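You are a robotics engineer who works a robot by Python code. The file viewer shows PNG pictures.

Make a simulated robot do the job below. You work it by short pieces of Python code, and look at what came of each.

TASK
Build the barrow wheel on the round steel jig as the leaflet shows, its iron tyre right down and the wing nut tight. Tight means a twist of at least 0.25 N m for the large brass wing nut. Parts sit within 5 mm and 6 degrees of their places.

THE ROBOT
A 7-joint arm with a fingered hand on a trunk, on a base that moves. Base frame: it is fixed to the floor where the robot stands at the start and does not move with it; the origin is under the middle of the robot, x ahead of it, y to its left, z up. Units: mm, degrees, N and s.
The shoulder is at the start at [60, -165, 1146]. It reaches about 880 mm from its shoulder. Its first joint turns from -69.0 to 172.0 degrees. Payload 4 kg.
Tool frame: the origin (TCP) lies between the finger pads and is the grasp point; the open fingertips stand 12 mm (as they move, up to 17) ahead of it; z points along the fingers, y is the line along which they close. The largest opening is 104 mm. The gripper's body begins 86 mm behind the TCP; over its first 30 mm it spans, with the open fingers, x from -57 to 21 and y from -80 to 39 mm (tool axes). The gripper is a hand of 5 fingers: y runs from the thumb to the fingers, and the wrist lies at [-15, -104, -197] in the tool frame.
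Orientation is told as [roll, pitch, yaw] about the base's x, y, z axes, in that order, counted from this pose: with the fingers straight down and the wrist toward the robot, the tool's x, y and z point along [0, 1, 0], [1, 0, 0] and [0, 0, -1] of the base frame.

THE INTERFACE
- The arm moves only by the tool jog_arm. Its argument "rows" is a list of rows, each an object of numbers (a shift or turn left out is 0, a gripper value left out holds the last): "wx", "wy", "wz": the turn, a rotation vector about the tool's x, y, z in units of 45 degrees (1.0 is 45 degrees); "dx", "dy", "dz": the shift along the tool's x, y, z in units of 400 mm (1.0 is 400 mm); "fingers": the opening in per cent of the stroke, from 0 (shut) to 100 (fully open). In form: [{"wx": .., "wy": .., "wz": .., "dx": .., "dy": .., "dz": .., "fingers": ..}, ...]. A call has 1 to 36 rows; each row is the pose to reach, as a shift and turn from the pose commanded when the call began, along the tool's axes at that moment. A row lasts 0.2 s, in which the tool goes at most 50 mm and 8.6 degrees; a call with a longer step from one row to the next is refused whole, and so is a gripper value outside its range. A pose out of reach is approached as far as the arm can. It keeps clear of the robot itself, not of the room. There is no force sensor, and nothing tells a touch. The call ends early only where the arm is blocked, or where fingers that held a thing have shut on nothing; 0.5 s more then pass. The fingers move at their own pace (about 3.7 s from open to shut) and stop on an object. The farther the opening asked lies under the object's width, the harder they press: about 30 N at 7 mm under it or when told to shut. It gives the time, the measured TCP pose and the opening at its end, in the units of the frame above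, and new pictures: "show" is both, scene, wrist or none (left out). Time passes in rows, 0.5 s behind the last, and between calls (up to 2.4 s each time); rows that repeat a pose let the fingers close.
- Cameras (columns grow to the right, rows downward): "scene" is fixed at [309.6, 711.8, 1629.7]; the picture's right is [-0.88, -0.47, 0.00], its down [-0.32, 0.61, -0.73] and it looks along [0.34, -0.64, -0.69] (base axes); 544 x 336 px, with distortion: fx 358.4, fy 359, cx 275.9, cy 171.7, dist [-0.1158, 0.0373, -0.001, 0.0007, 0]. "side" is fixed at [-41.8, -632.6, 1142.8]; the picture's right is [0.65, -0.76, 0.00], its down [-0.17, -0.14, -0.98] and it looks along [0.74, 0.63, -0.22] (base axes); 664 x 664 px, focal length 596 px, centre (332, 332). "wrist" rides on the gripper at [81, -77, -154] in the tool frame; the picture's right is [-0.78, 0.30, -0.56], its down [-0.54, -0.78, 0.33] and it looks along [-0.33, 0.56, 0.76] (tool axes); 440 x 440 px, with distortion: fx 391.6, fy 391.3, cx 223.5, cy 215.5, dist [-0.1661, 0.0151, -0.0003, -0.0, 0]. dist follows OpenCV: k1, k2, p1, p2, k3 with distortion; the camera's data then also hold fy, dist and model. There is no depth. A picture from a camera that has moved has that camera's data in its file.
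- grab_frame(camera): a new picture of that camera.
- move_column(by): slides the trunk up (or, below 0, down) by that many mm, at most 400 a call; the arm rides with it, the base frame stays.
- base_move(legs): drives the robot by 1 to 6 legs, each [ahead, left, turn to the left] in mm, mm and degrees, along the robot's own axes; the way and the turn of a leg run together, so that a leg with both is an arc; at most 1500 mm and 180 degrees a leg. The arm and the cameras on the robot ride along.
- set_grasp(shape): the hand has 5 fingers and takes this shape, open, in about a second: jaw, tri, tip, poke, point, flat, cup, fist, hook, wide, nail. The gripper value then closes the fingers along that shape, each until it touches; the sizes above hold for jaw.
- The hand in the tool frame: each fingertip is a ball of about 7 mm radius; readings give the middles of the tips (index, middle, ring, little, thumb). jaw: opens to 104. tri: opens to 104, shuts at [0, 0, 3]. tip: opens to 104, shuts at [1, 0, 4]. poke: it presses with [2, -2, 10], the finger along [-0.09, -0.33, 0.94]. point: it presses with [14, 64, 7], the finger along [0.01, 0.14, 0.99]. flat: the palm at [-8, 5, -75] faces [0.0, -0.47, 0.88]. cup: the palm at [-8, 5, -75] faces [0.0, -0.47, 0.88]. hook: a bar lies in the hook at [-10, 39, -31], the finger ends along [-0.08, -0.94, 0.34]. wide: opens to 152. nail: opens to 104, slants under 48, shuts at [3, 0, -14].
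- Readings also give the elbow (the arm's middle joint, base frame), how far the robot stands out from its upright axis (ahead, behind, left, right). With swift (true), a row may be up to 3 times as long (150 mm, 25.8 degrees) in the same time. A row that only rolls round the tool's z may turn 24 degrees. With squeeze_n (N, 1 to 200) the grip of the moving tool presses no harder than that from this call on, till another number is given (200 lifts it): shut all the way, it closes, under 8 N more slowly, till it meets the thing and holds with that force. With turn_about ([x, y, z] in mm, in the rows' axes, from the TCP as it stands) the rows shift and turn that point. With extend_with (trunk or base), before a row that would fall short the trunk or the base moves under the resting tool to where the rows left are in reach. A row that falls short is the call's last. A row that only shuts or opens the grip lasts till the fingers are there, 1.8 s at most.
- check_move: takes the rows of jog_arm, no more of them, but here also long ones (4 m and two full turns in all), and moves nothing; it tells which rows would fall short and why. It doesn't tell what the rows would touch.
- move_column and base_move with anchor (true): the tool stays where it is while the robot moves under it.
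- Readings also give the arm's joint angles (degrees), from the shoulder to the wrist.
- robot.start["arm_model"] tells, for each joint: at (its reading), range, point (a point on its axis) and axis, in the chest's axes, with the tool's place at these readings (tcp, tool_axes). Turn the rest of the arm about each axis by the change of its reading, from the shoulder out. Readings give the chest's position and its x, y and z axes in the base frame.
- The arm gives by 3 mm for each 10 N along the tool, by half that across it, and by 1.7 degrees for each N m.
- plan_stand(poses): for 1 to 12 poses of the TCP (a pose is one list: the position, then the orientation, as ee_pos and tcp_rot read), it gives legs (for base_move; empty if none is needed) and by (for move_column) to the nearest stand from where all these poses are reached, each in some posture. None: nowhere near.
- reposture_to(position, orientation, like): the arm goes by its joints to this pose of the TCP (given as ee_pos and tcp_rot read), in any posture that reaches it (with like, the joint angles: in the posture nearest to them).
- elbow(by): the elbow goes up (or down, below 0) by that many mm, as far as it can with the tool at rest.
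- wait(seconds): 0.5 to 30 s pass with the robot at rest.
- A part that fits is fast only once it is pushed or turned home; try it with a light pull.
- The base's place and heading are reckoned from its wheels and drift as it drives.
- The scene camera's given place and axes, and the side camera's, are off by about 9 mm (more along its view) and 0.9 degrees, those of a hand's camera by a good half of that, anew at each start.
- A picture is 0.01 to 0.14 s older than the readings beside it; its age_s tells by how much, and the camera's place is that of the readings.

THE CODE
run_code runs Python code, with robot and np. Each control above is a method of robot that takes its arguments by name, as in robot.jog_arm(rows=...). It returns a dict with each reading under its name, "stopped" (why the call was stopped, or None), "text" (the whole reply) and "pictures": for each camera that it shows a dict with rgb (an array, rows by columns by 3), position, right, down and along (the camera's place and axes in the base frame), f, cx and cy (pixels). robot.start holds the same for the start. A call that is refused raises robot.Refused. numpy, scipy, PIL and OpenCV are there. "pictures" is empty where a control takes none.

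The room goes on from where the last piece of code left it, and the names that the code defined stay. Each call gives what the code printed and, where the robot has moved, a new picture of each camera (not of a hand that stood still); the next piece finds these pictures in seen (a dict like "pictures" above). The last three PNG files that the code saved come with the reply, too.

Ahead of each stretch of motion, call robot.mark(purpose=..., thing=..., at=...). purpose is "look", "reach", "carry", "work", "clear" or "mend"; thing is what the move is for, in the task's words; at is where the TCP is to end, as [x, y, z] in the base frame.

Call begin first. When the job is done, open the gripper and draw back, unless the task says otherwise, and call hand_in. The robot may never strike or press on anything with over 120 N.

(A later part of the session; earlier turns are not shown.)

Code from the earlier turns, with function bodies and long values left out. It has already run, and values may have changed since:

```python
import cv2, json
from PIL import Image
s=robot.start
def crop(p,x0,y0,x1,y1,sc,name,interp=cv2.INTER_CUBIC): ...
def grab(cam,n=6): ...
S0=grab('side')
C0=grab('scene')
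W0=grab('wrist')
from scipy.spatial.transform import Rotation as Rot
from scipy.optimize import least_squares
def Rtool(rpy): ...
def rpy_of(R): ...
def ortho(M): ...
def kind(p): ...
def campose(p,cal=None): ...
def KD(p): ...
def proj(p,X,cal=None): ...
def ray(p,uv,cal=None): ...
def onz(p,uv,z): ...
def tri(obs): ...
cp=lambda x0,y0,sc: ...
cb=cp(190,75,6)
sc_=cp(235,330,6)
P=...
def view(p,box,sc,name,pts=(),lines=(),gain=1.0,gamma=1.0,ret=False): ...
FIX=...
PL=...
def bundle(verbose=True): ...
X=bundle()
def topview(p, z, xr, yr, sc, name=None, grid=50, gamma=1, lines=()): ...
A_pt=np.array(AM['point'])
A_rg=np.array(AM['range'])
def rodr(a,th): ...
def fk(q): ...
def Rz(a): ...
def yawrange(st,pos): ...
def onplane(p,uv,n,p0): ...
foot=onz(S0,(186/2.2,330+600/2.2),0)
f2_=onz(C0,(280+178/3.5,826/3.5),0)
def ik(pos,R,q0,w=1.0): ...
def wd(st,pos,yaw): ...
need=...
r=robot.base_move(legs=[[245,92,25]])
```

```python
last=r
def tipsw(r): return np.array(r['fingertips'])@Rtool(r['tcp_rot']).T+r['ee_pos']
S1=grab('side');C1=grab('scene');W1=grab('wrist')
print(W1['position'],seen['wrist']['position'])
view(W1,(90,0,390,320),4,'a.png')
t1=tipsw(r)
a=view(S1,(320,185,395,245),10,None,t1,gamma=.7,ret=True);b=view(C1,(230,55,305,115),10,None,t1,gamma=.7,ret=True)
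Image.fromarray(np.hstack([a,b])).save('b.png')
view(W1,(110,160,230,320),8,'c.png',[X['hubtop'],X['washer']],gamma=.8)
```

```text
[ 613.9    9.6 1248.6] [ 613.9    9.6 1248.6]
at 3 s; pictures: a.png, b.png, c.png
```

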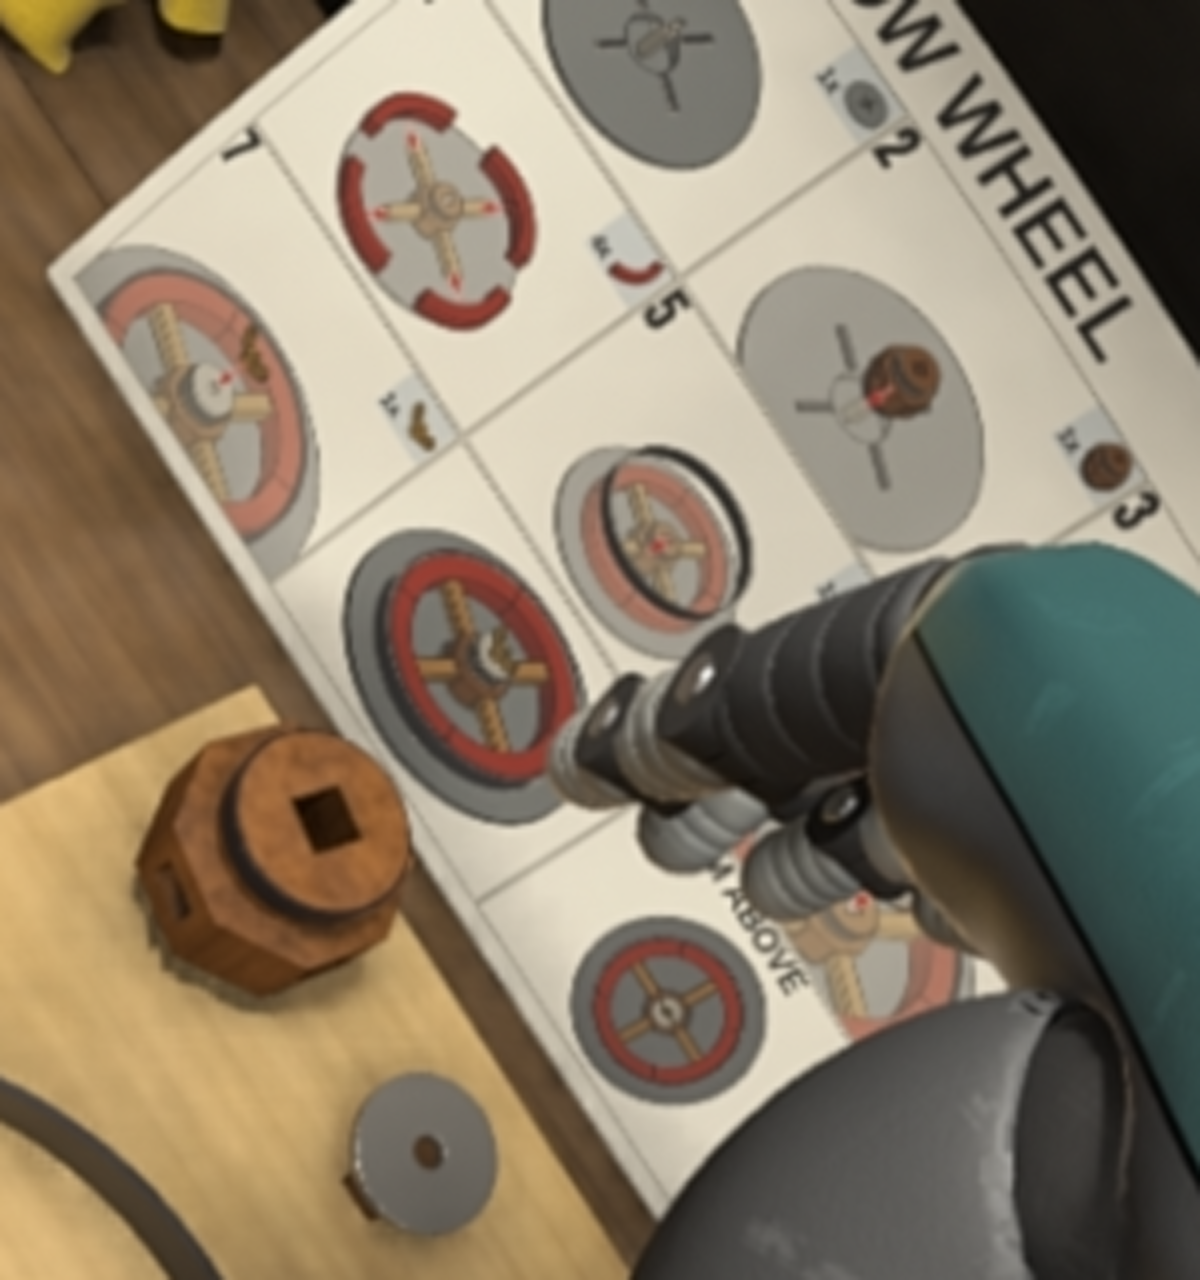

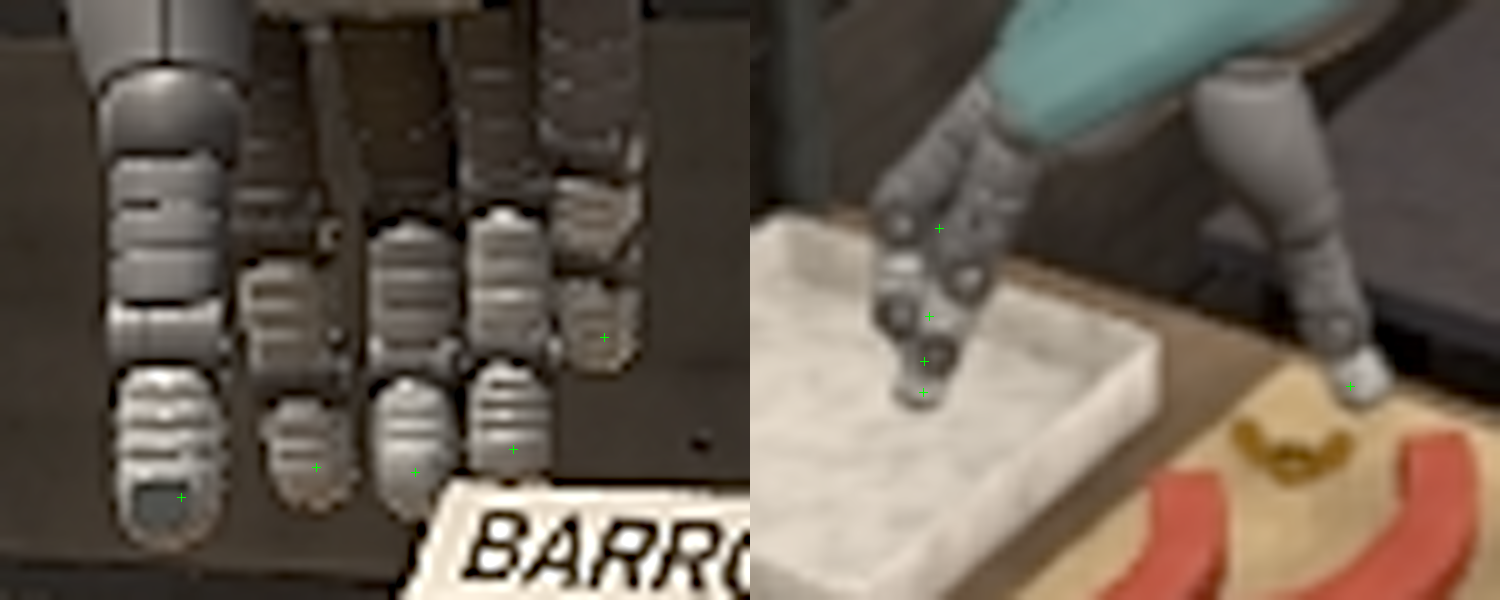

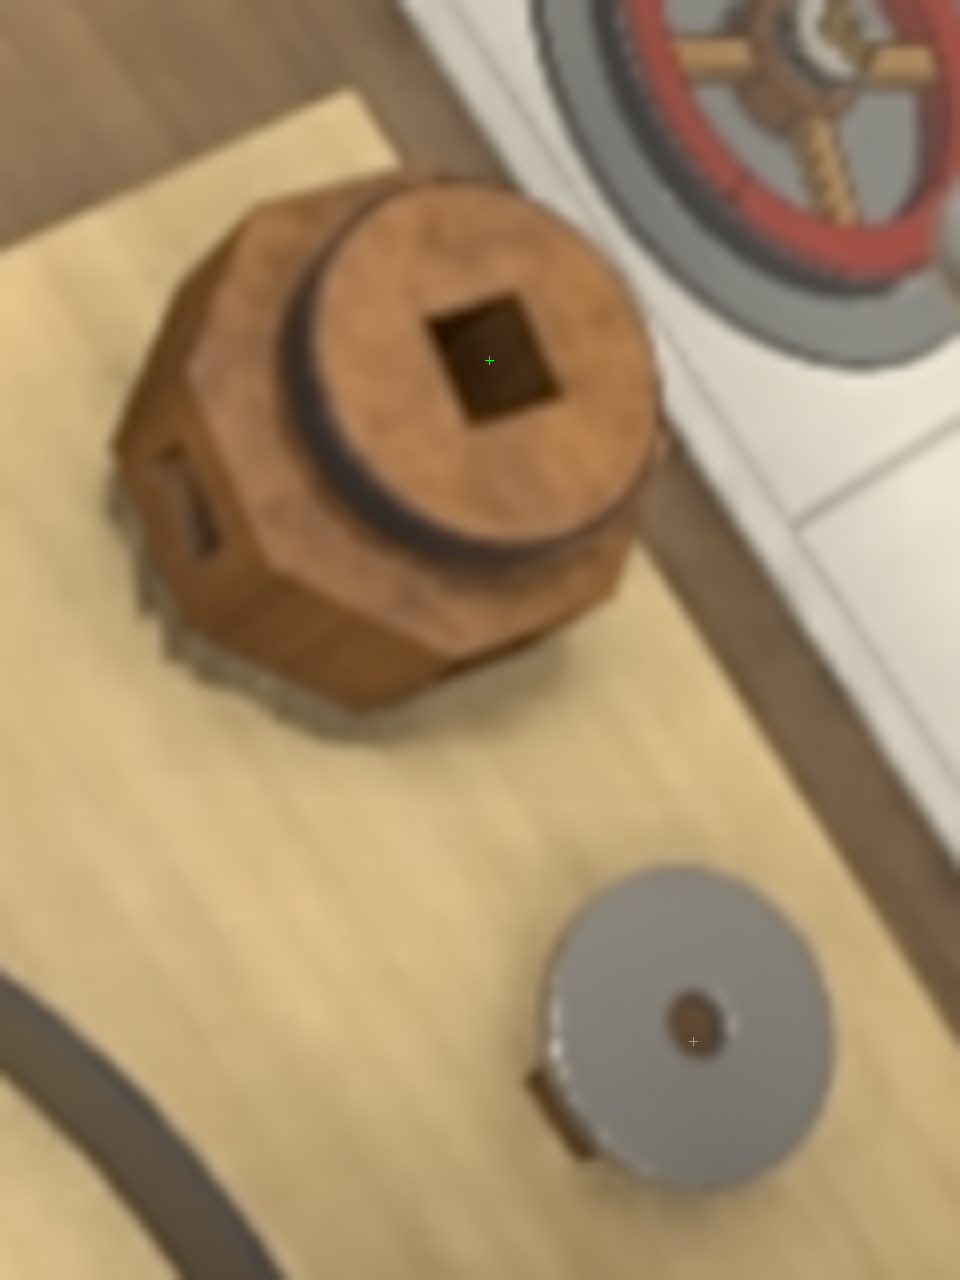

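```python
w1c=cp(110,160,8);s1=cp(320,185,10);c1=cp(230-75,55,10)
P['hubtop'].append((W1,w1c(493,359)))
P['bBL']=[(C0,cb(49,548)),(W1,w1c(352,88))];PL['board'].append('bBL')
P['washer'].append((W1,w1c(694,1022)))
P['leafBL']=[(S0,sc_(520,120)),(W1,cp(90,0,4)(47,268)),(C0,cp(85,40,6)(414,948))]
FIX+=[(S1,s1(315,470),t1[0],1),(S1,s1(413,478),t1[1],1),(S1,s1(509,449),t1[2],1),(S1,s1(601,337),t1[3],1),(S1,s1(172,497),t1[4],1),(C1,c1(918,388),t1[0],1),(C1,c1(1358,385),t1[4],1)]
X=bundle()
from scipy.ndimage import map_coordinates, gaussian_filter
def loft(rings,cap=True,closed=False):
    n=len(rings[0]);V=np.vstack(rings);F=[];m=len(rings)
    for i in range(m if closed else m-1):
        for j in range(n):
            i2=(i+1)%m;a,b,c,d=i*n+j,i*n+(j+1)%n,i2*n+(j+1)%n,i2*n+j;F+=[(a,b,c),(a,c,d)]
    if cap and not closed:
        for j in range(1,n-1): F+=[(0,j+1,j),((m-1)*n,(m-1)*n+j,(m-1)*n+j+1)]
    return V,np.array(F)
def circ(r,z,n=48,a0=0): 
    a=np.radians(a0)+np.arange(n)*2*np.pi/n;return np.stack([r*np.cos(a),r*np.sin(a),np.full(n,z*1.)],-1)
def join(parts,lines=()):
    V=[];F=[];o=0;L=[]
    for v,f in parts: V.append(v);F.append(f+o);o+=len(v)
    for l in lines:
        l=np.asarray(l,float);V.append(l);L+=[(o+i,o+(i+1)%len(l)) for i in range(len(l))];o+=len(l)
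    return dict(V=np.vstack(V),F=np.vstack(F),L=L)
def posed(M,d):
    R=Rot.from_euler('xy',[d.get('rx',0),d.get('ry',0)],degrees=True).as_matrix()@Rz(d['yaw'])
    return dict(M,V=M['V']@R.T+[d['x'],d['y'],d['z']])
def m_hub(d):
    H,a,rc,hb,sq=d['H'],d['a'],d['rc'],d['hb'],d['sq'];ro=a/np.cos(np.pi/8)
    mo=np.array([[a+.05,-d['mw'],H/2-d['mh']],[a+.05,d['mw'],H/2-d['mh']],[a+.05,d['mw'],H/2+d['mh']],[a+.05,-d['mw'],H/2+d['mh']]])
    return posed(join([loft([circ(ro,H/2-hb,8,22.5),circ(ro,H/2+hb,8,22.5)]),loft([circ(rc,0),circ(rc,H)])],[circ(sq*2**.5,H+.05,4,45)]+[mo@Rz(90*k).T for k in range(4)]),d)
def m_spoke(d):
    w,h,c,Lb=d['w'],d['h'],d['c'],d['Lb'];tw,th=d['tw'],d['th']
    o=lambda x:np.array([[x,w,-h+c],[x,w,h-c],[x,w-c,h],[x,-w+c,h],[x,-w,h-c],[x,-w,-h+c],[x,-w+c,-h],[x,w-c,-h]])
    q=lambda x,a,b:np.array([[x,a,-b],[x,a,b],[x,-a,b],[x,-a,-b]])
    t=d['tc'];L1=Lb+d['t1'];L2=Lb+d['t2']
    return posed(join([loft([o(-Lb),o(Lb)]),loft([q(-L1,tw-t,th-t),q(-L1+d['tl'],tw,th),q(L2-d['tl'],tw,th),q(L2,tw-t,th-t)])]),d)
def m_fel(d):
    # origin: middle of the felloe (radius rm) on its bottom; +x points outward
    ri,ro,H=d['ri'],d['ro'],d['H'];rm=115
    pr=np.array([[ri,0,0],[ro,0,0],[ro,0,H-d['ch']],[ro-d['cw'],0,H],[ri,0,H]])
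    rings=[pr@Rz(a).T-[rm,0,0] for a in np.linspace(-d['ha'],d['ha'],25)]
    x=np.sqrt(ri**2-81)-rm-.1
    return posed(join([loft(rings)],[[[x,-d['mw'],d['mz']-d['mh']],[x,d['mw'],d['mz']-d['mh']],[x,d['mw'],d['mz']+d['mh']],[x,-d['mw'],d['mz']+d['mh']]]]),d)
def box(x0,x1,y0,y1,z0,z1): return loft([np.array([[x0,y0,z],[x1,y0,z],[x1,y1,z],[x0,y1,z]],float) for z in(z0,z1)])
def m_jig(d):
    parts=[loft([circ(d['rr'],0,72),circ(d['R'],0,72),circ(d['R'],-d['T'],72),circ(d['rr'],-d['T'],72)],closed=True)]
    for k in range(4):
        v,f=box(d['r0'],d['r1'],-d['rw'],d['rw'],0.02,d['rh']);parts.append((v@Rz(90*k).T,f))
    s2=2**.5
    parts.append(loft([circ(d['sq']*s2,-d['dep'],4,45),circ(d['sq']*s2,d['ph']-d['pc'],4,45),circ((d['sq']-d['pw'])*s2,d['ph'],4,45)]))
    parts.append(loft([circ(d['sr'],d['ph']-1,24),circ(d['sr'],d['sh'],24)]))
    return posed(join(parts),d)
def m_ring(d): return posed(join([loft([circ(d['ri'],d['H'],72),circ(d['ro'],d['H'],72),circ(d['ro'],0,72),circ(d['ri'],0,72)],closed=True)]),d)
def hidden(o,Ps,Ms):
    T=np.vstack([M['V'][M['F']] for M in Ms]);e1=T[:,1]-T[:,0];e2=T[:,2]-T[:,0];sv=o-T[:,0];qv=np.cross(sv,e1)
    D=Ps-o;L=np.linalg.norm(D,axis=1);D=D/L[:,None]
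    n=np.cross(e1,e2);a=-(D@n.T);a[np.abs(a)<1e-9]=1e-9
    u=(D@np.cross(e2,sv).T)/a;v=(D@qv.T)/a;t=(e2*qv).sum(1)[None]/a
    return ((u>1e-4)&(v>1e-4)&(u+v<1-1e-4)&(t>0)&(t<L[:,None]-.4)).any(1)
def samples(p,M,occ=(),step=2.0):
    o=campose(p)[1];V,F=M['V'],M['F'];n=np.cross(V[F[:,1]]-V[F[:,0]],V[F[:,2]]-V[F[:,0]]);n/=np.linalg.norm(n,axis=1)[:,None]+1e-12
    fr=((o-V[F[:,0]])*n).sum(1)>0;E={}
    for i,f in enumerate(F):
        for a,b in((f[0],f[1]),(f[1],f[2]),(f[2],f[0])): E.setdefault((min(a,b),max(a,b)),[]).append(i)
    es=[e for e,fs in E.items() if len(fs)==2 and(fr[fs[0]]!=fr[fs[1]] or n[fs[0]]@n[fs[1]]<.85)]+list(M['L'])
    U=proj(p,V);I=[]
    for a,b in es:
        k=int(np.clip(round(np.linalg.norm(U[a]-U[b])/step),1,200));I+=[(a,b,(j+.5)/k) for j in range(k)]
    I=np.array(I);a=I[:,0].astype(int);b=I[:,1].astype(int);t=I[:,2:];Ps=V[a]*(1-t)+V[b]*t
    u=proj(p,Ps);H,W=p['rgb'].shape[:2];Rc=campose(p)[0];Y=(Ps-o)@Rc
    ok=(u[:,0]>3)&(u[:,0]<W-3)&(u[:,1]>3)&(u[:,1]<H-3)&(Y[:,2]>np.hypot(Y[:,0],Y[:,1])*.9)
    if ok.any(): ok[ok]=~hidden(o,Ps[ok],[M]+list(occ))
    if 'mask' in p: ok[ok]=~p['mask'][u[ok,1].astype(int),u[ok,0].astype(int)]
    return a[ok],b[ok],t[ok]
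def fit(mf,d,free,pics,occ=(),rng=(4,3,2,1.5),prior=None,verbose=True,wts=None,thr=3):
    d=dict(d);d0=dict(d);free=free.split()
    for R_ in rng:
        M=mf(d);obs=[]
        for ip,p in enumerate(pics):
            a,b,t=samples(p,M,occ,1.5);V=M['V']
            if len(a)==0: continue
            u=proj(p,V[a]*(1-t)+V[b]*t);tg=proj(p,V[a]*(.99-t)+V[b]*(t+.01))-u;tg/=np.linalg.norm(tg,axis=1)[:,None]+1e-12;nr=np.stack([-tg[:,1],tg[:,0]],-1)
            ss=np.arange(-R_-.5,R_+.51,.125)
            if 'g' not in p:
                from scipy.ndimage import spline_filter
                p['g']=[spline_filter(gaussian_filter(p['rgb'][...,c].astype(float),.5)) for c in range(3)]
            pr=0
            for k in(-1,0,1):
                Q=u[:,None]+nr[:,None]*ss[None,:,None]+k*.8*tg[:,None]-.5
                pr=pr+np.stack([map_coordinates(p['g'][c],[Q[...,1],Q[...,0]],order=3,prefilter=False,mode='nearest') for c in range(3)],-1)/3
            g=np.linalg.norm(pr[:,8:]-pr[:,:-8],axis=-1);s_=ss[4:-4]
            pk=np.zeros_like(g);pk[:,1:-1]=g[:,1:-1]*((g[:,1:-1]>=g[:,2:])&(g[:,1:-1]>=g[:,:-2]))
            j=(pk*np.exp(-.5*(s_/R_)**2)).argmax(1);gm=pk[np.arange(len(j)),j];ok=gm>thr
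            obs.append((p,a[ok],b[ok],t[ok],(u+nr*s_[j][:,None])[ok],nr[ok],np.sqrt(np.minimum(gm[ok],25)/25)*(wts[ip] if wts else 1)))
        def res(v):
            V=mf({**d,**dict(zip(free,v))})['V']
            r=[((proj(p,V[a]*(1-t)+V[b]*t)-q)*nr).sum(1)*w for p,a,b,t,q,nr,w in obs]
            r.append([(v[i]-d0[k])/(prior or {}).get(k,20) for i,k in enumerate(free)])
            return np.concatenate(r)
        r=least_squares(res,[d[k] for k in free],loss='cauchy',f_scale=.25*R_,diff_step=None)
        d.update(zip(free,r.x))
    if verbose: print({k:round(float(d[k]),2) for k in free},'n',len(r.fun),'med',round(float(np.median(np.abs(r.fun))),2))
    return d
def show(p,Ms,name=None,size=800,bx=None,gamma=.8,occ=(),pad=12):
    pts=[]
    for i,M in enumerate(Ms):
        a,b,t=samples(p,M,list(occ)+[m for m in Ms if m is not M],1.5);pts.append(proj(p,M['V'][a]*(1-t)+M['V'][b]*t))
    H,W=p['rgb'].shape[:2]
    if bx is None:
        U=pts[0];c=(U.min(0)+U.max(0))/2;h=int(min((U.max(0)-U.min(0)).max()/2+pad,min(H,W)/2))
        x0=int(np.clip(c[0]-h,0,W-2*h));y0=int(np.clip(c[1]-h,0,H-2*h));bx=(x0,y0,x0+2*h,y0+2*h)
    sc=size/(bx[3]-bx[1]);im=view(p,bx,sc,None,gamma=gamma,ret=True)
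    cols=[(0,255,0),(0,255,255),(255,0,255),(255,255,0),(80,120,255)]
    for i,U in enumerate(pts):
        for u in (U-bx[:2])*sc-.5: cv2.circle(im,(int(u[0]*16),int(u[1]*16)),12,cols[i%5],-1,cv2.LINE_AA,4)
    cv2.putText(im,'%d,%d x%.2f'%(bx[0],bx[1],sc),(3,14),0,.5,(0,255,255))
    if name: Image.fromarray(im).save(name)
    return im
def row(name,*ims): 
    h=min(i.shape[0] for i in ims);Image.fromarray(np.hstack([i[:h] for i in ims])).save(name)
ZB=X['bFR'][2]
hub=dict(x=X['hubtop'][0],y=X['hubtop'][1],z=ZB,yaw=-12,H=69,a=36,rc=28,hb=19,sq=8.5,mw=8.5,mh=6.5,rx=0,ry=0)
hub=fit(m_hub,hub,'x y yaw H a rc hb sq mw mh',[W1,S0,C0])
row('a.png',*[show(p,[m_hub(hub)],size=600) for p in(W1,S0,C0)])
jig=dict(x=693,y=350.5,z=824.5,yaw=-3,R=170,T=8,rr=41,r0=44,r1=98,rw=4.5,rh=3,sq=8,dep=18,ph=44,pc=5,pw=2.5,sr=4,sh=60,rx=0,ry=0)
jig=fit(m_jig,jig,'x y z yaw R T rr r0 r1 rw rh sq dep ph sh',[S0,C0],rng=(3,2,1.5,1))
row('b.png',*[show(p,[m_jig(jig)],size=900) for p in(S0,C0)])
```

```text
{'side': array([  7.09,   1.53, -10.71,   0.36,  -0.04,   0.34]), 'scene': array([-0.68,  3.66,  3.26, -1.06,  0.31, -0.02]), 'wrist': array([ 3.09, -1.44,  1.17, -0.25,  0.05,  0.18])} 27.755811458741668 [1.24 0.99 2.41 0.08 0.09 0.11 3.65 3.44 2.87 0.16 0.19 0.12 0.98 1.04 1.4  0.19 0.15 0.13]
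bFR [ 462.49 -432.84  810.91] [1.26 0.95 1.26] [-0.08 -0.51  0.16 -0.31  0.13  0.28]
bBR [ 884.26 -468.09  811.03] [2.92 1.5  1.26] [-0.09 -0.39 -0.12 -0.09  0.07  0.32]
bFL [509.32 110.13 811.01] [1.28 1.73 1.25] [-0.08 -0.31  0.12 -0.23]
A_n_ti [ 533.22 -248.02  838.87] [1.16 0.89 1.14] [-0.31  0.06 -0.39 -0.24  0.18  0.09]
A_n_bi [ 534.04 -247.66  811.15] [1.26 0.93 1.27] [ 0.01  0.26 -0.01 -0.12]
A_n_bo [ 518.22 -223.89  811.14] [1.19 0.96 1.26] [ 0.19 -0.25 -0.58  1.07 -0.06  0.34]
A_f_ti [ 674.65 -276.42  838.83] [1.64 1.   1.15] [-0.17 -0.18 -0.02  0.12  0.21  0.08]
A_f_to [ 696.65 -262.43  838.86] [1.73 1.05 1.15] [-0.37  0.03 -0.29 -0.22  0.27  0.13]
A_f_bi [ 676.53 -276.4   811.2 ] [1.84 1.07 1.27] [ 0.13  0.65 -0.13 -0.27]
B_n_ti [ 572.58 -350.87  838.89] [1.36 0.89 1.15] [ 0.13  0.21  0.47 -0.22 -0.15 -0.27]
B_n_bo [ 553.3  -368.13  811.21] [1.41 0.94 1.26] [ 0.26  0.37 -0.35 -0.19]
B_f_ti [ 717.67 -362.71  838.89] [2.05 1.12 1.16] [ 0.45  0.25  1.27 -0.14 -0.48 -0.58]
studtop [691.64 350.3  884.44] [1.61 1.91 1.76] [-0.49  0.38 -0.33 -0.76]
railXm [595.63 357.12 826.97] [1.43 1.83 1.59] [ 0.02 -0.32  0.12  0.02]
railXp [791.47 346.73 827.04] [1.75 1.85 1.59] [ 0.13 -0.    0.06  0.19]
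railYm [688.02 254.63 827.04] [1.53 1.73 1.58] [ 0.13 -0.02  0.07  0.21]
railYp [698.76 449.89 827.04] [1.6  1.93 1.6 ] [-0.03  0.15 -0.06 -0.04]
hubtop [873.96  21.35 880.99] [1.38 0.94 1.42] [ 0.31 -0.06  0.31  0.08 -0.12 -0.14]
washer [868.72 -81.12 825.2 ] [1.43 1.14 1.41] [-0.05 -0.14 -0.37  0.34  0.06  0.19]
bBL [931.46  75.3  811.11] [1.57 1.21 1.28] [-0.5  -0.26 -0.16  0.18]
leafBL [970.46 249.59 802.99] [2.02 1.68 1.93] [-0.38 -0.12  0.45  0.04  0.27  0.57]
[[-0.35 -0.62 -0.17  0.39  0.65  0.56 -0.12 -0.09  0.74  0.63  1.17  0.05  0.16  0.35  0.21  0.93  0.88 -0.49]
 [ 0.22 -0.46 -0.12  1.11  0.05  0.64  0.14  0.25 -1.06  0.62 -2.99 -0.24 -0.46  0.09  0.14  0.15  0.3   0.07]]
{'x': 874.34, 'y': 21.13, 'yaw': -14.91, 'H': 69.68, 'a': 36.21, 'rc': 27.36, 'hb': 16.3, 'sq': 8.57, 'mw': 8.35, 'mh': 6.52} n 845 med 0.24
{'x': 693.72, 'y': 351.69, 'z': 822.55, 'yaw': -3.36, 'R': 171.9, 'T': 0.44, 'rr': 42.86, 'r0': 47.78, 'r1': 97.72, 'rw': 4.42, 'rh': 0.94, 'sq': 8.22, 'dep': 19.01, 'ph': 44.52, 'sh': 62.56} n 1445 med 0.14
at 3 s; pictures: a.png, b.png
```

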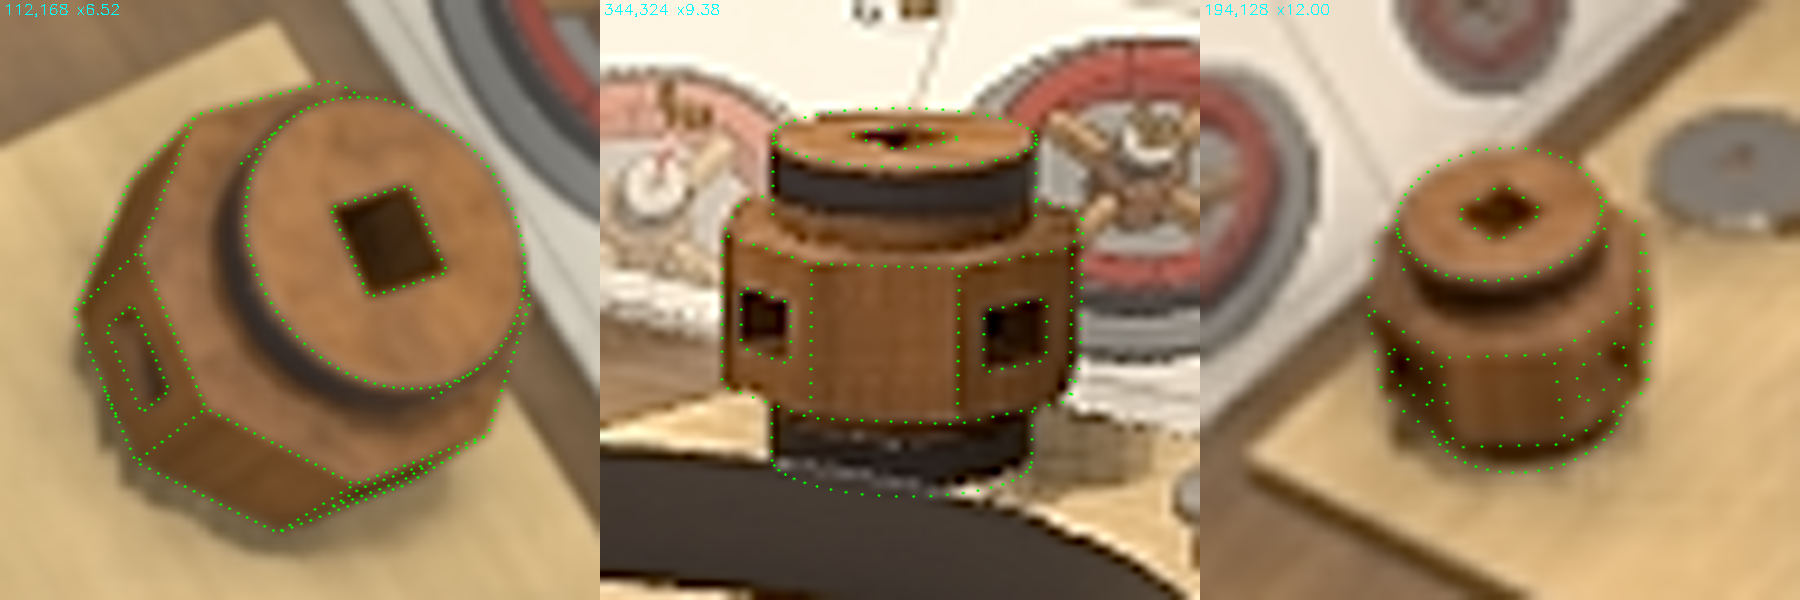

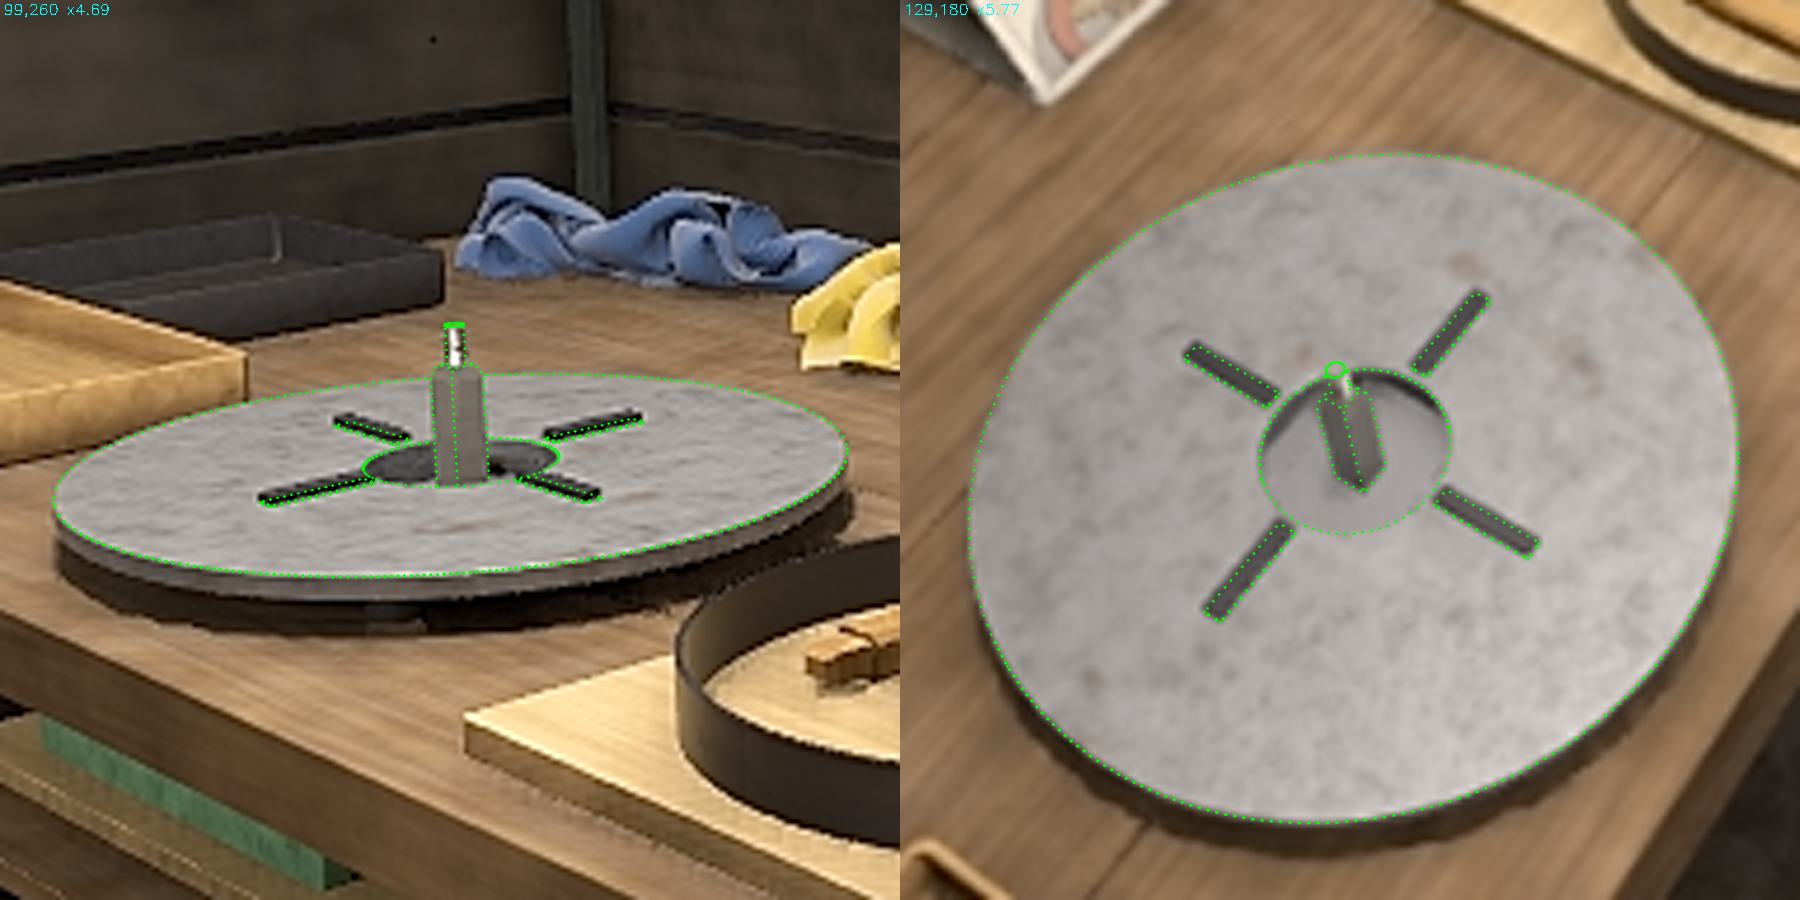

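```python
def handmask(p,r,grow=0):
    m=np.zeros((440,440),np.uint8);u=proj(p,tipsw(r))
    cv2.fillPoly(m,[np.array([(322,130),(375,130),(440,178),(440,440),(370,440),(350,380),(235,410),(222,340),(260,280),(320,240),(300,185)])],1)
    def cap(a,ra,b,rb):
        for t in np.linspace(0,1,40): cv2.circle(m,tuple(int(v) for v in(np.array(a)*(1-t)+np.array(b)*t)),int(ra*(1-t)+rb*t+grow),1,-1)
    cap(u[4],27,(285,340),48);cap(u[0],19,(320,168),32)
    for i in(1,2,3): cap(u[i],18,(335,195),24)
    p['mask']=m>0;p['r']={k:v for k,v in r.items() if k!='pictures'};return p
handmask(W0,s);handmask(W1,last)
jig.update(T=9,rh=4);jig=fit(m_jig,jig,'x y z yaw R rr r0 r1 rw sq dep ph sh',[S0,C0],rng=(2,1.5,1,1))
sp0=dict(z=ZB+9,w=11,h=9,c=3,Lb=32.5,tw=8.3,th=6.3,tc=2,tl=6,t1=18,t2=18,rx=0,ry=0)
SP={4:fit(m_spoke,dict(sp0,x=539,y=-310.5,yaw=-11),'x y yaw z w h Lb tw th t1 t2',[W0,S0,C0],rng=(2,1.5,1,1))}
tyre=fit(m_ring,dict(x=650,y=-50,z=ZB,yaw=0,ri=130,ro=133,H=28,rx=0,ry=0),'x y ri ro H',[S0,C0,W0,W1],rng=(4,3,2,1.5,1),prior={'ri':.3,'ro':.3})
for k,(x,y,a) in {1:(651,30,-5),2:(647,-20,-5),3:(639,-119,-6)}.items():
    SP[k]=fit(m_spoke,dict(sp0,x=x,y=y,yaw=a),'x y yaw',[W0,W1,S0,C0],occ=[m_ring(tyre)],rng=(3,2,1.5,1))
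fe0=dict(z=ZB,ri=101.5,ro=130,H=28,ch=5,cw=2.5,ha=45,mw=8.5,mh=6.5,mz=14,rx=0,ry=0)
FE={k:dict(fe0,x=x,y=y,yaw=a) for k,(x,y,a) in {'A':(612,-220,79),'B':(642,-399,-94.6),'C':(766,-327,175.5),'D':(838,-253,182)}.items()}
for k in FE:
    oc=[m_fel(FE[j]) for j in FE if j!=k]
    FE[k]=fit(m_fel,FE[k],'x y yaw',[W0,S0,C0],occ=oc)
    if k in'AB': fit(m_fel,FE[k],'x y yaw ri ro H ch cw ha mw mh mz',[W0,S0,C0],occ=oc,rng=(1.5,1,1))
wash=fit(m_ring,dict(x=868.5,y=-81.5,z=821,yaw=0,ri=5,ro=25,H=4,rx=0,ry=0),'x y z ri ro',[S0,C0,W1],rng=(2,1.5,1))
allm=[m_fel(f) for f in FE.values()]+[m_spoke(f) for f in SP.values()]+[m_ring(tyre),m_ring(wash),m_hub(hub)]
show(S0,allm,'a.png',size=760,bx=(235,325,615,505));show(W0,allm,'b.png',size=1000,bx=(0,0,250,230));show(W1,allm,'c.png',size=1000,bx=(0,240,320,440));
```

```text
{'x': 693.76, 'y': 351.59, 'z': 822.47, 'yaw': -3.5, 'R': 172.07, 'rr': 42.68, 'r0': 47.94, 'r1': 97.87, 'rw': 5.14, 'sq': 8.24, 'dep': 19.13, 'ph': 44.53, 'sh': 62.59} n 1339 med 0.24
{'x': 538.71, 'y': -310.89, 'yaw': -11.56, 'z': 819.7, 'w': 11.13, 'h': 9.47, 'Lb': 32.23, 'tw': 8.09, 'th': 6.32, 't1': 19.82, 't2': 19.76} n 595 med 0.13
{'x': 648.22, 'y': -47.78, 'ri': 134.49, 'ro': 134.68, 'H': 28.83} n 1875 med 0.22
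{'x': 652.52, 'y': 29.35, 'yaw': -4.41} n 350 med 0.25
{'x': 648.72, 'y': -21.85, 'yaw': -5.89} n 376 med 0.4
{'x': 642.54, 'y': -122.59, 'yaw': -4.59} n 450 med 0.24
{'x': 612.59, 'y': -219.94, 'yaw': 78.4} n 770 med 0.4
{'x': 612.34, 'y': -220.99, 'yaw': 78.46, 'ri': 102.06, 'ro': 131.73, 'H': 28.21, 'ch': 3.78, 'cw': 2.44, 'ha': 44.9, 'mw': 9.1, 'mh': 6.27, 'mz': 14.08} n 826 med 0.14
{'x': 641.18, 'y': -399.73, 'yaw': -95.01} n 687 med 0.25
{'x': 641.35, 'y': -398.51, 'yaw': -94.78, 'ri': 102.45, 'ro': 131.64, 'H': 28.48, 'ch': 2.7, 'cw': 2.33, 'ha': 44.74, 'mw': 9.81, 'mh': 11.2, 'mz': 10.66} n 777 med 0.16
{'x': 768.67, 'y': -322.15, 'yaw': 175.15} n 576 med 0.34
{'x': 842.91, 'y': -249.66, 'yaw': 174.42} n 442 med 0.34
{'x': 869.06, 'y': -81.61, 'z': 820.54, 'ri': 5.27, 'ro': 26.33} n 578 med 0.17
at 3 s; pictures: a.png, b.png, c.png
```

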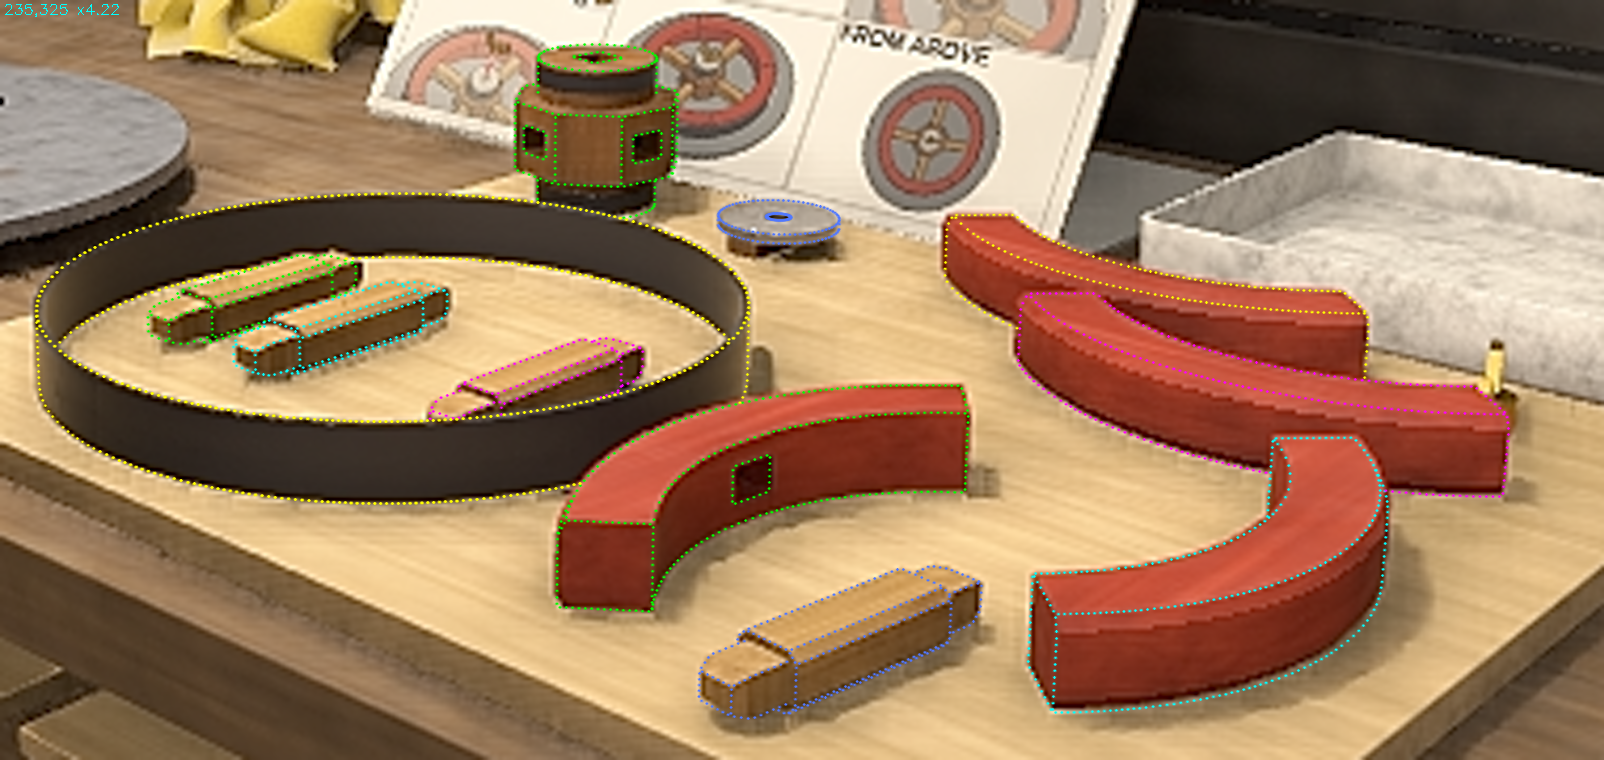

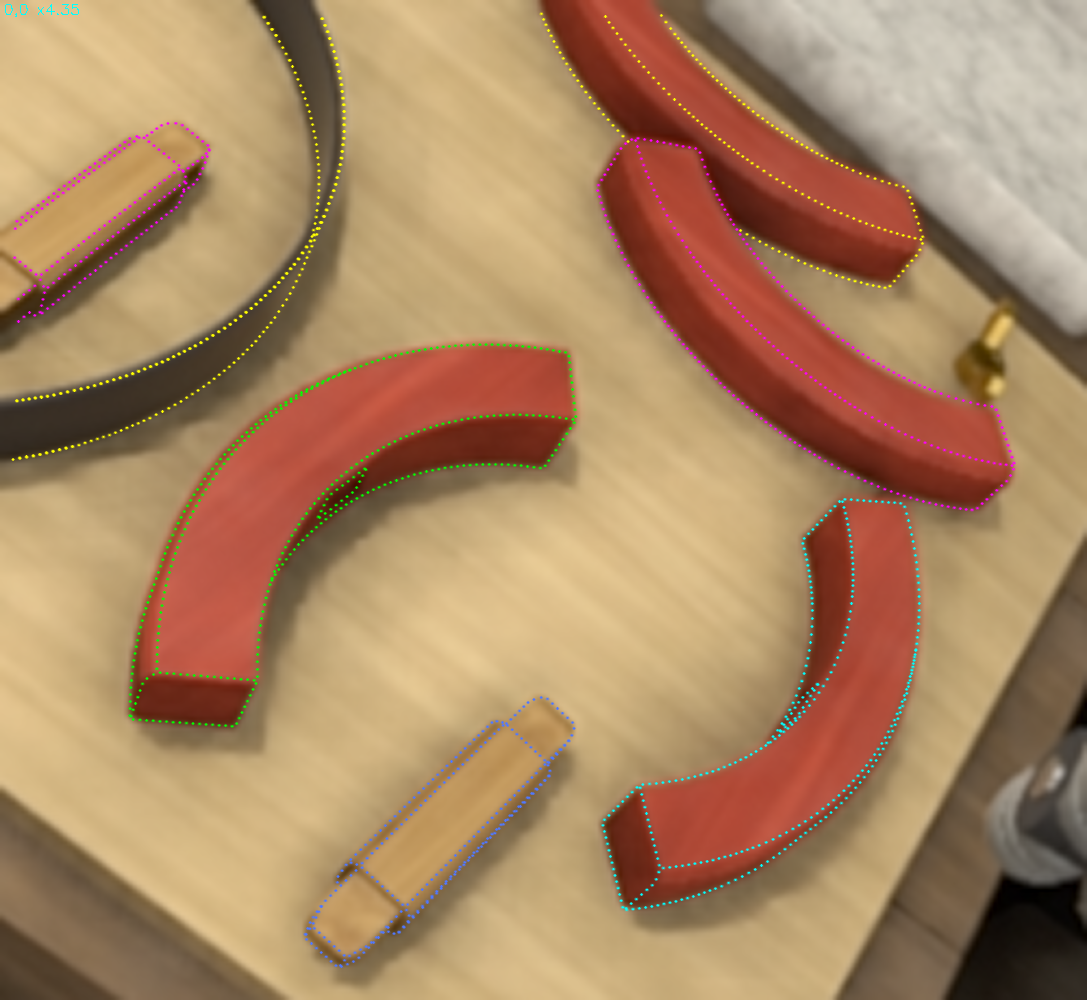

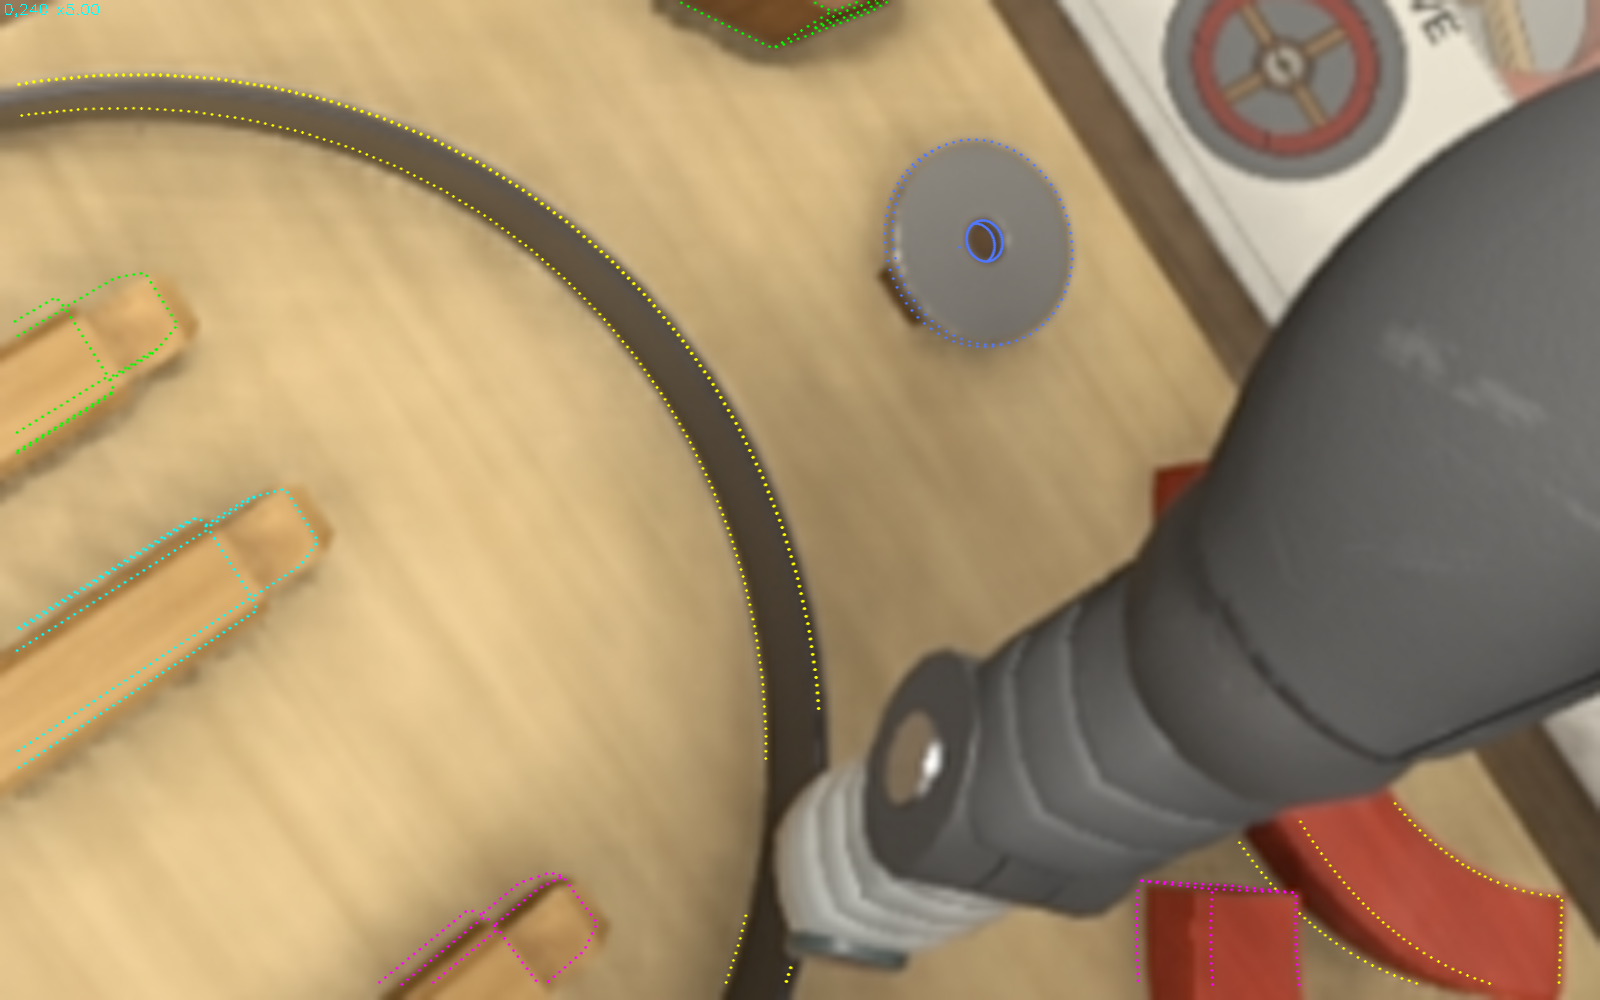

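```python
la=cp(310,220,5);lb=cp(85,40,6)
print('leaflet',tri([(S0,la(1106,102)),(C0,lb(664,66))]),onz(C0,lb(905,520),803))
from scipy.spatial.transform import Slerp
from scipy.ndimage import gaussian_filter1d
CMD={'p':np.array(last['ee_pos'],float),'R':Rtool(last['tcp_rot']),'g':100.}
def asR(o): return o if np.ndim(o)==2 else Rtool([0,0,o] if np.ndim(o)==0 else o)
def mkrow(p,R,g):
    d=CMD['R'].T@(p-CMD['p'])/400;w=np.degrees(Rot.from_matrix(CMD['R'].T@R).as_rotvec())/45
    r=dict(dx=float(d[0]),dy=float(d[1]),dz=float(d[2]),wx=float(w[0]),wy=float(w[1]),wz=float(w[2]))
    if g is not None: r['fingers']=float(np.clip(g,0,100))
    return r
def plan(wps,smooth=.6):
    # wps: (pos, yaw|rpy|R|None, opening mm|None, mm per row)
    p,R,g=CMD['p'],CMD['R'],None;T=[0];Ps=[p];Rs=[R];G=[]
    for w in wps:
        p2=np.array(w[0],float);R2=R if w[1] is None else asR(w[1]);v=w[3] if len(w)>3 else 44
        if len(w)>2 and w[2] is not None: g=w[2]/1.04
        a=np.degrees(Rot.from_matrix(R.T@R2).magnitude())
        T.append(T[-1]+max(np.linalg.norm(p2-p)/v,a/8.0,.05));Ps.append(p2);Rs.append(R2);G.append(g);p,R=p2,R2
    pad=1.6*smooth;n=max(1,int(np.ceil(T[-1]+2*pad-1e-6)));dt=.02
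    tt=np.arange(-5,T[-1]+5,dt);tc=np.clip(tt,0,T[-1])
    Pp=np.stack([np.interp(tc,T,np.array(Ps)[:,i]) for i in range(3)],-1)
    Q=Slerp(T,Rot.from_matrix(Rs))(tc).as_quat()
    for i in range(1,len(Q)):
        if Q[i]@Q[i-1]<0: Q[i]*=-1
    if smooth>0: Pp=gaussian_filter1d(Pp,smooth/dt,axis=0,mode='nearest');Q=gaussian_filter1d(Q,smooth/dt,axis=0,mode='nearest')
    out=[]
    for k in range(1,n+1):
        t=-pad+(T[-1]+2*pad)*k/n;i=int(round((t+5)/dt));seg=min(max(np.searchsorted(T,t)-1,0),len(G)-1)
        out.append((Pp[i],Rot.from_quat(Q[i]).as_matrix(),G[seg]) if k<n else (Ps[-1],Rs[-1],G[-1]))
    return out
LOG=[]
def report(r):
    e=np.array(r['ee_pos'])-CMD['p'];er=np.degrees(Rot.from_matrix(Rtool(r['tcp_rot'])@CMD['R'].T).as_rotvec())
    print('t',r['time'],'pos',r['ee_pos'],r['tcp_rot'],'err',e,er,'w',r['gripper_width'],'STOP' if r['stopped'] else '',r['stopped'] or '')
    print('   q',r['joint angles'],'chest',r['chest position'],'tips',r['fingertips'])
def run(seq,**kw):
    global last
    for i in range(0,len(seq),36):
        part=seq[i:i+36]
        r=robot.jog_arm(rows=[mkrow(*q) for q in part],**kw);last=r
        CMD['p'],CMD['R']=np.array(part[-1][0]),np.array(part[-1][1])
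        LOG.append((CMD['p'].copy(),CMD['R'].copy(),r));report(r)
        if r['stopped'] or 'short' in r['text']: print(r['text']);raise RuntimeError('stopped')
    return r
def check(seq):
    idx=np.unique(np.round(np.linspace(0,len(seq)-1,min(36,len(seq)))).astype(int))
    t=robot.check_move(rows=[mkrow(*seq[i]) for i in idx])['text'];print('check:',len(seq),t);return t
def go(*wps,smooth=.6,**kw): return run(plan(wps,smooth),**kw)
def grip(mm,n=1,**kw): return run([(CMD['p'],CMD['R'],mm/1.04)]*n,**kw)
def shape(sh):
    global last
    last=robot.set_grasp(shape=sh);report(last)
def mark(pu,th,at): robot.mark(purpose=pu,thing=th,at=[float(v) for v in at])
WS=[W0,W1]
def snap():
    global W,S,C
    W=handmask(grab('wrist',4),last);S=grab('side',3);C=grab('scene',4);WS.append(W);W['S']=S;W['C']=C;print('pic',len(WS)-1)
hy=hub['yaw']+45
hg=np.array([hub['x'],hub['y'],ZB+42+3.5])+asR(hy)@[2.3,0,0]
seq=plan([(hg+[-25,-8,140],hy,90),(hg+[0,0,60],hy,90,30)]);check(seq)
mark('reach','hub',hg)
shape('tri')
run(seq);snap()
```

```text
leaflet (array([1091.57, -187.52, 1066.69]), array([ 0.03, -0.07,  0.  ,  0.13])) [ 939.15 -172.49  803.  ]
check: 9 every row is in reach
fingertips at the last pose, as now bent (base frame): [[919.0, 58.0, 914.0], [928.0, 44.0, 913.0], [937.0, 29.0, 917.0], [943.0, 15.0, 936.0], [821.0, -6.0, 915.0]]
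t 3.5 pos [718.6, -30.9, 1094.6] [0.1, 0.0, 25.0] err [0.1 0.  0. ] [ 0.04 -0.09  0.  ] w 101.9  
   q [38.6, 125.3, -27.8, 127.0, 108.5, -50.9, 20.9] chest [228.7, 139.5, 1147.0] tips [[8.5, 58.2, 3.5], [-8.4, 59.1, 3.8], [-25.3, -6.8, -53.6], [-36.4, -9.2, -56.1], [-0.2, -59.0, 2.0]]
t 6.6 pos [870.9, 24.4, 918.4] [0.1, -0.1, 30.2] err [-2.28  1.28  1.99] [ 0.14 -0.04  0.11] w 89.7  
   q [-32.3, 113.1, 11.5, 103.6, 87.9, -28.9, 26.1] chest [229.6, 139.6, 1145.5] tips [[8.6, 52.2, 3.6], [-9.2, 52.2, 4.3], [-24.5, -7.7, -54.8], [-36.8, -7.3, -61.4], [0.0, -52.7, 3.5]]
pic 2
at 7 s; pictures: scene, wrist, side
```

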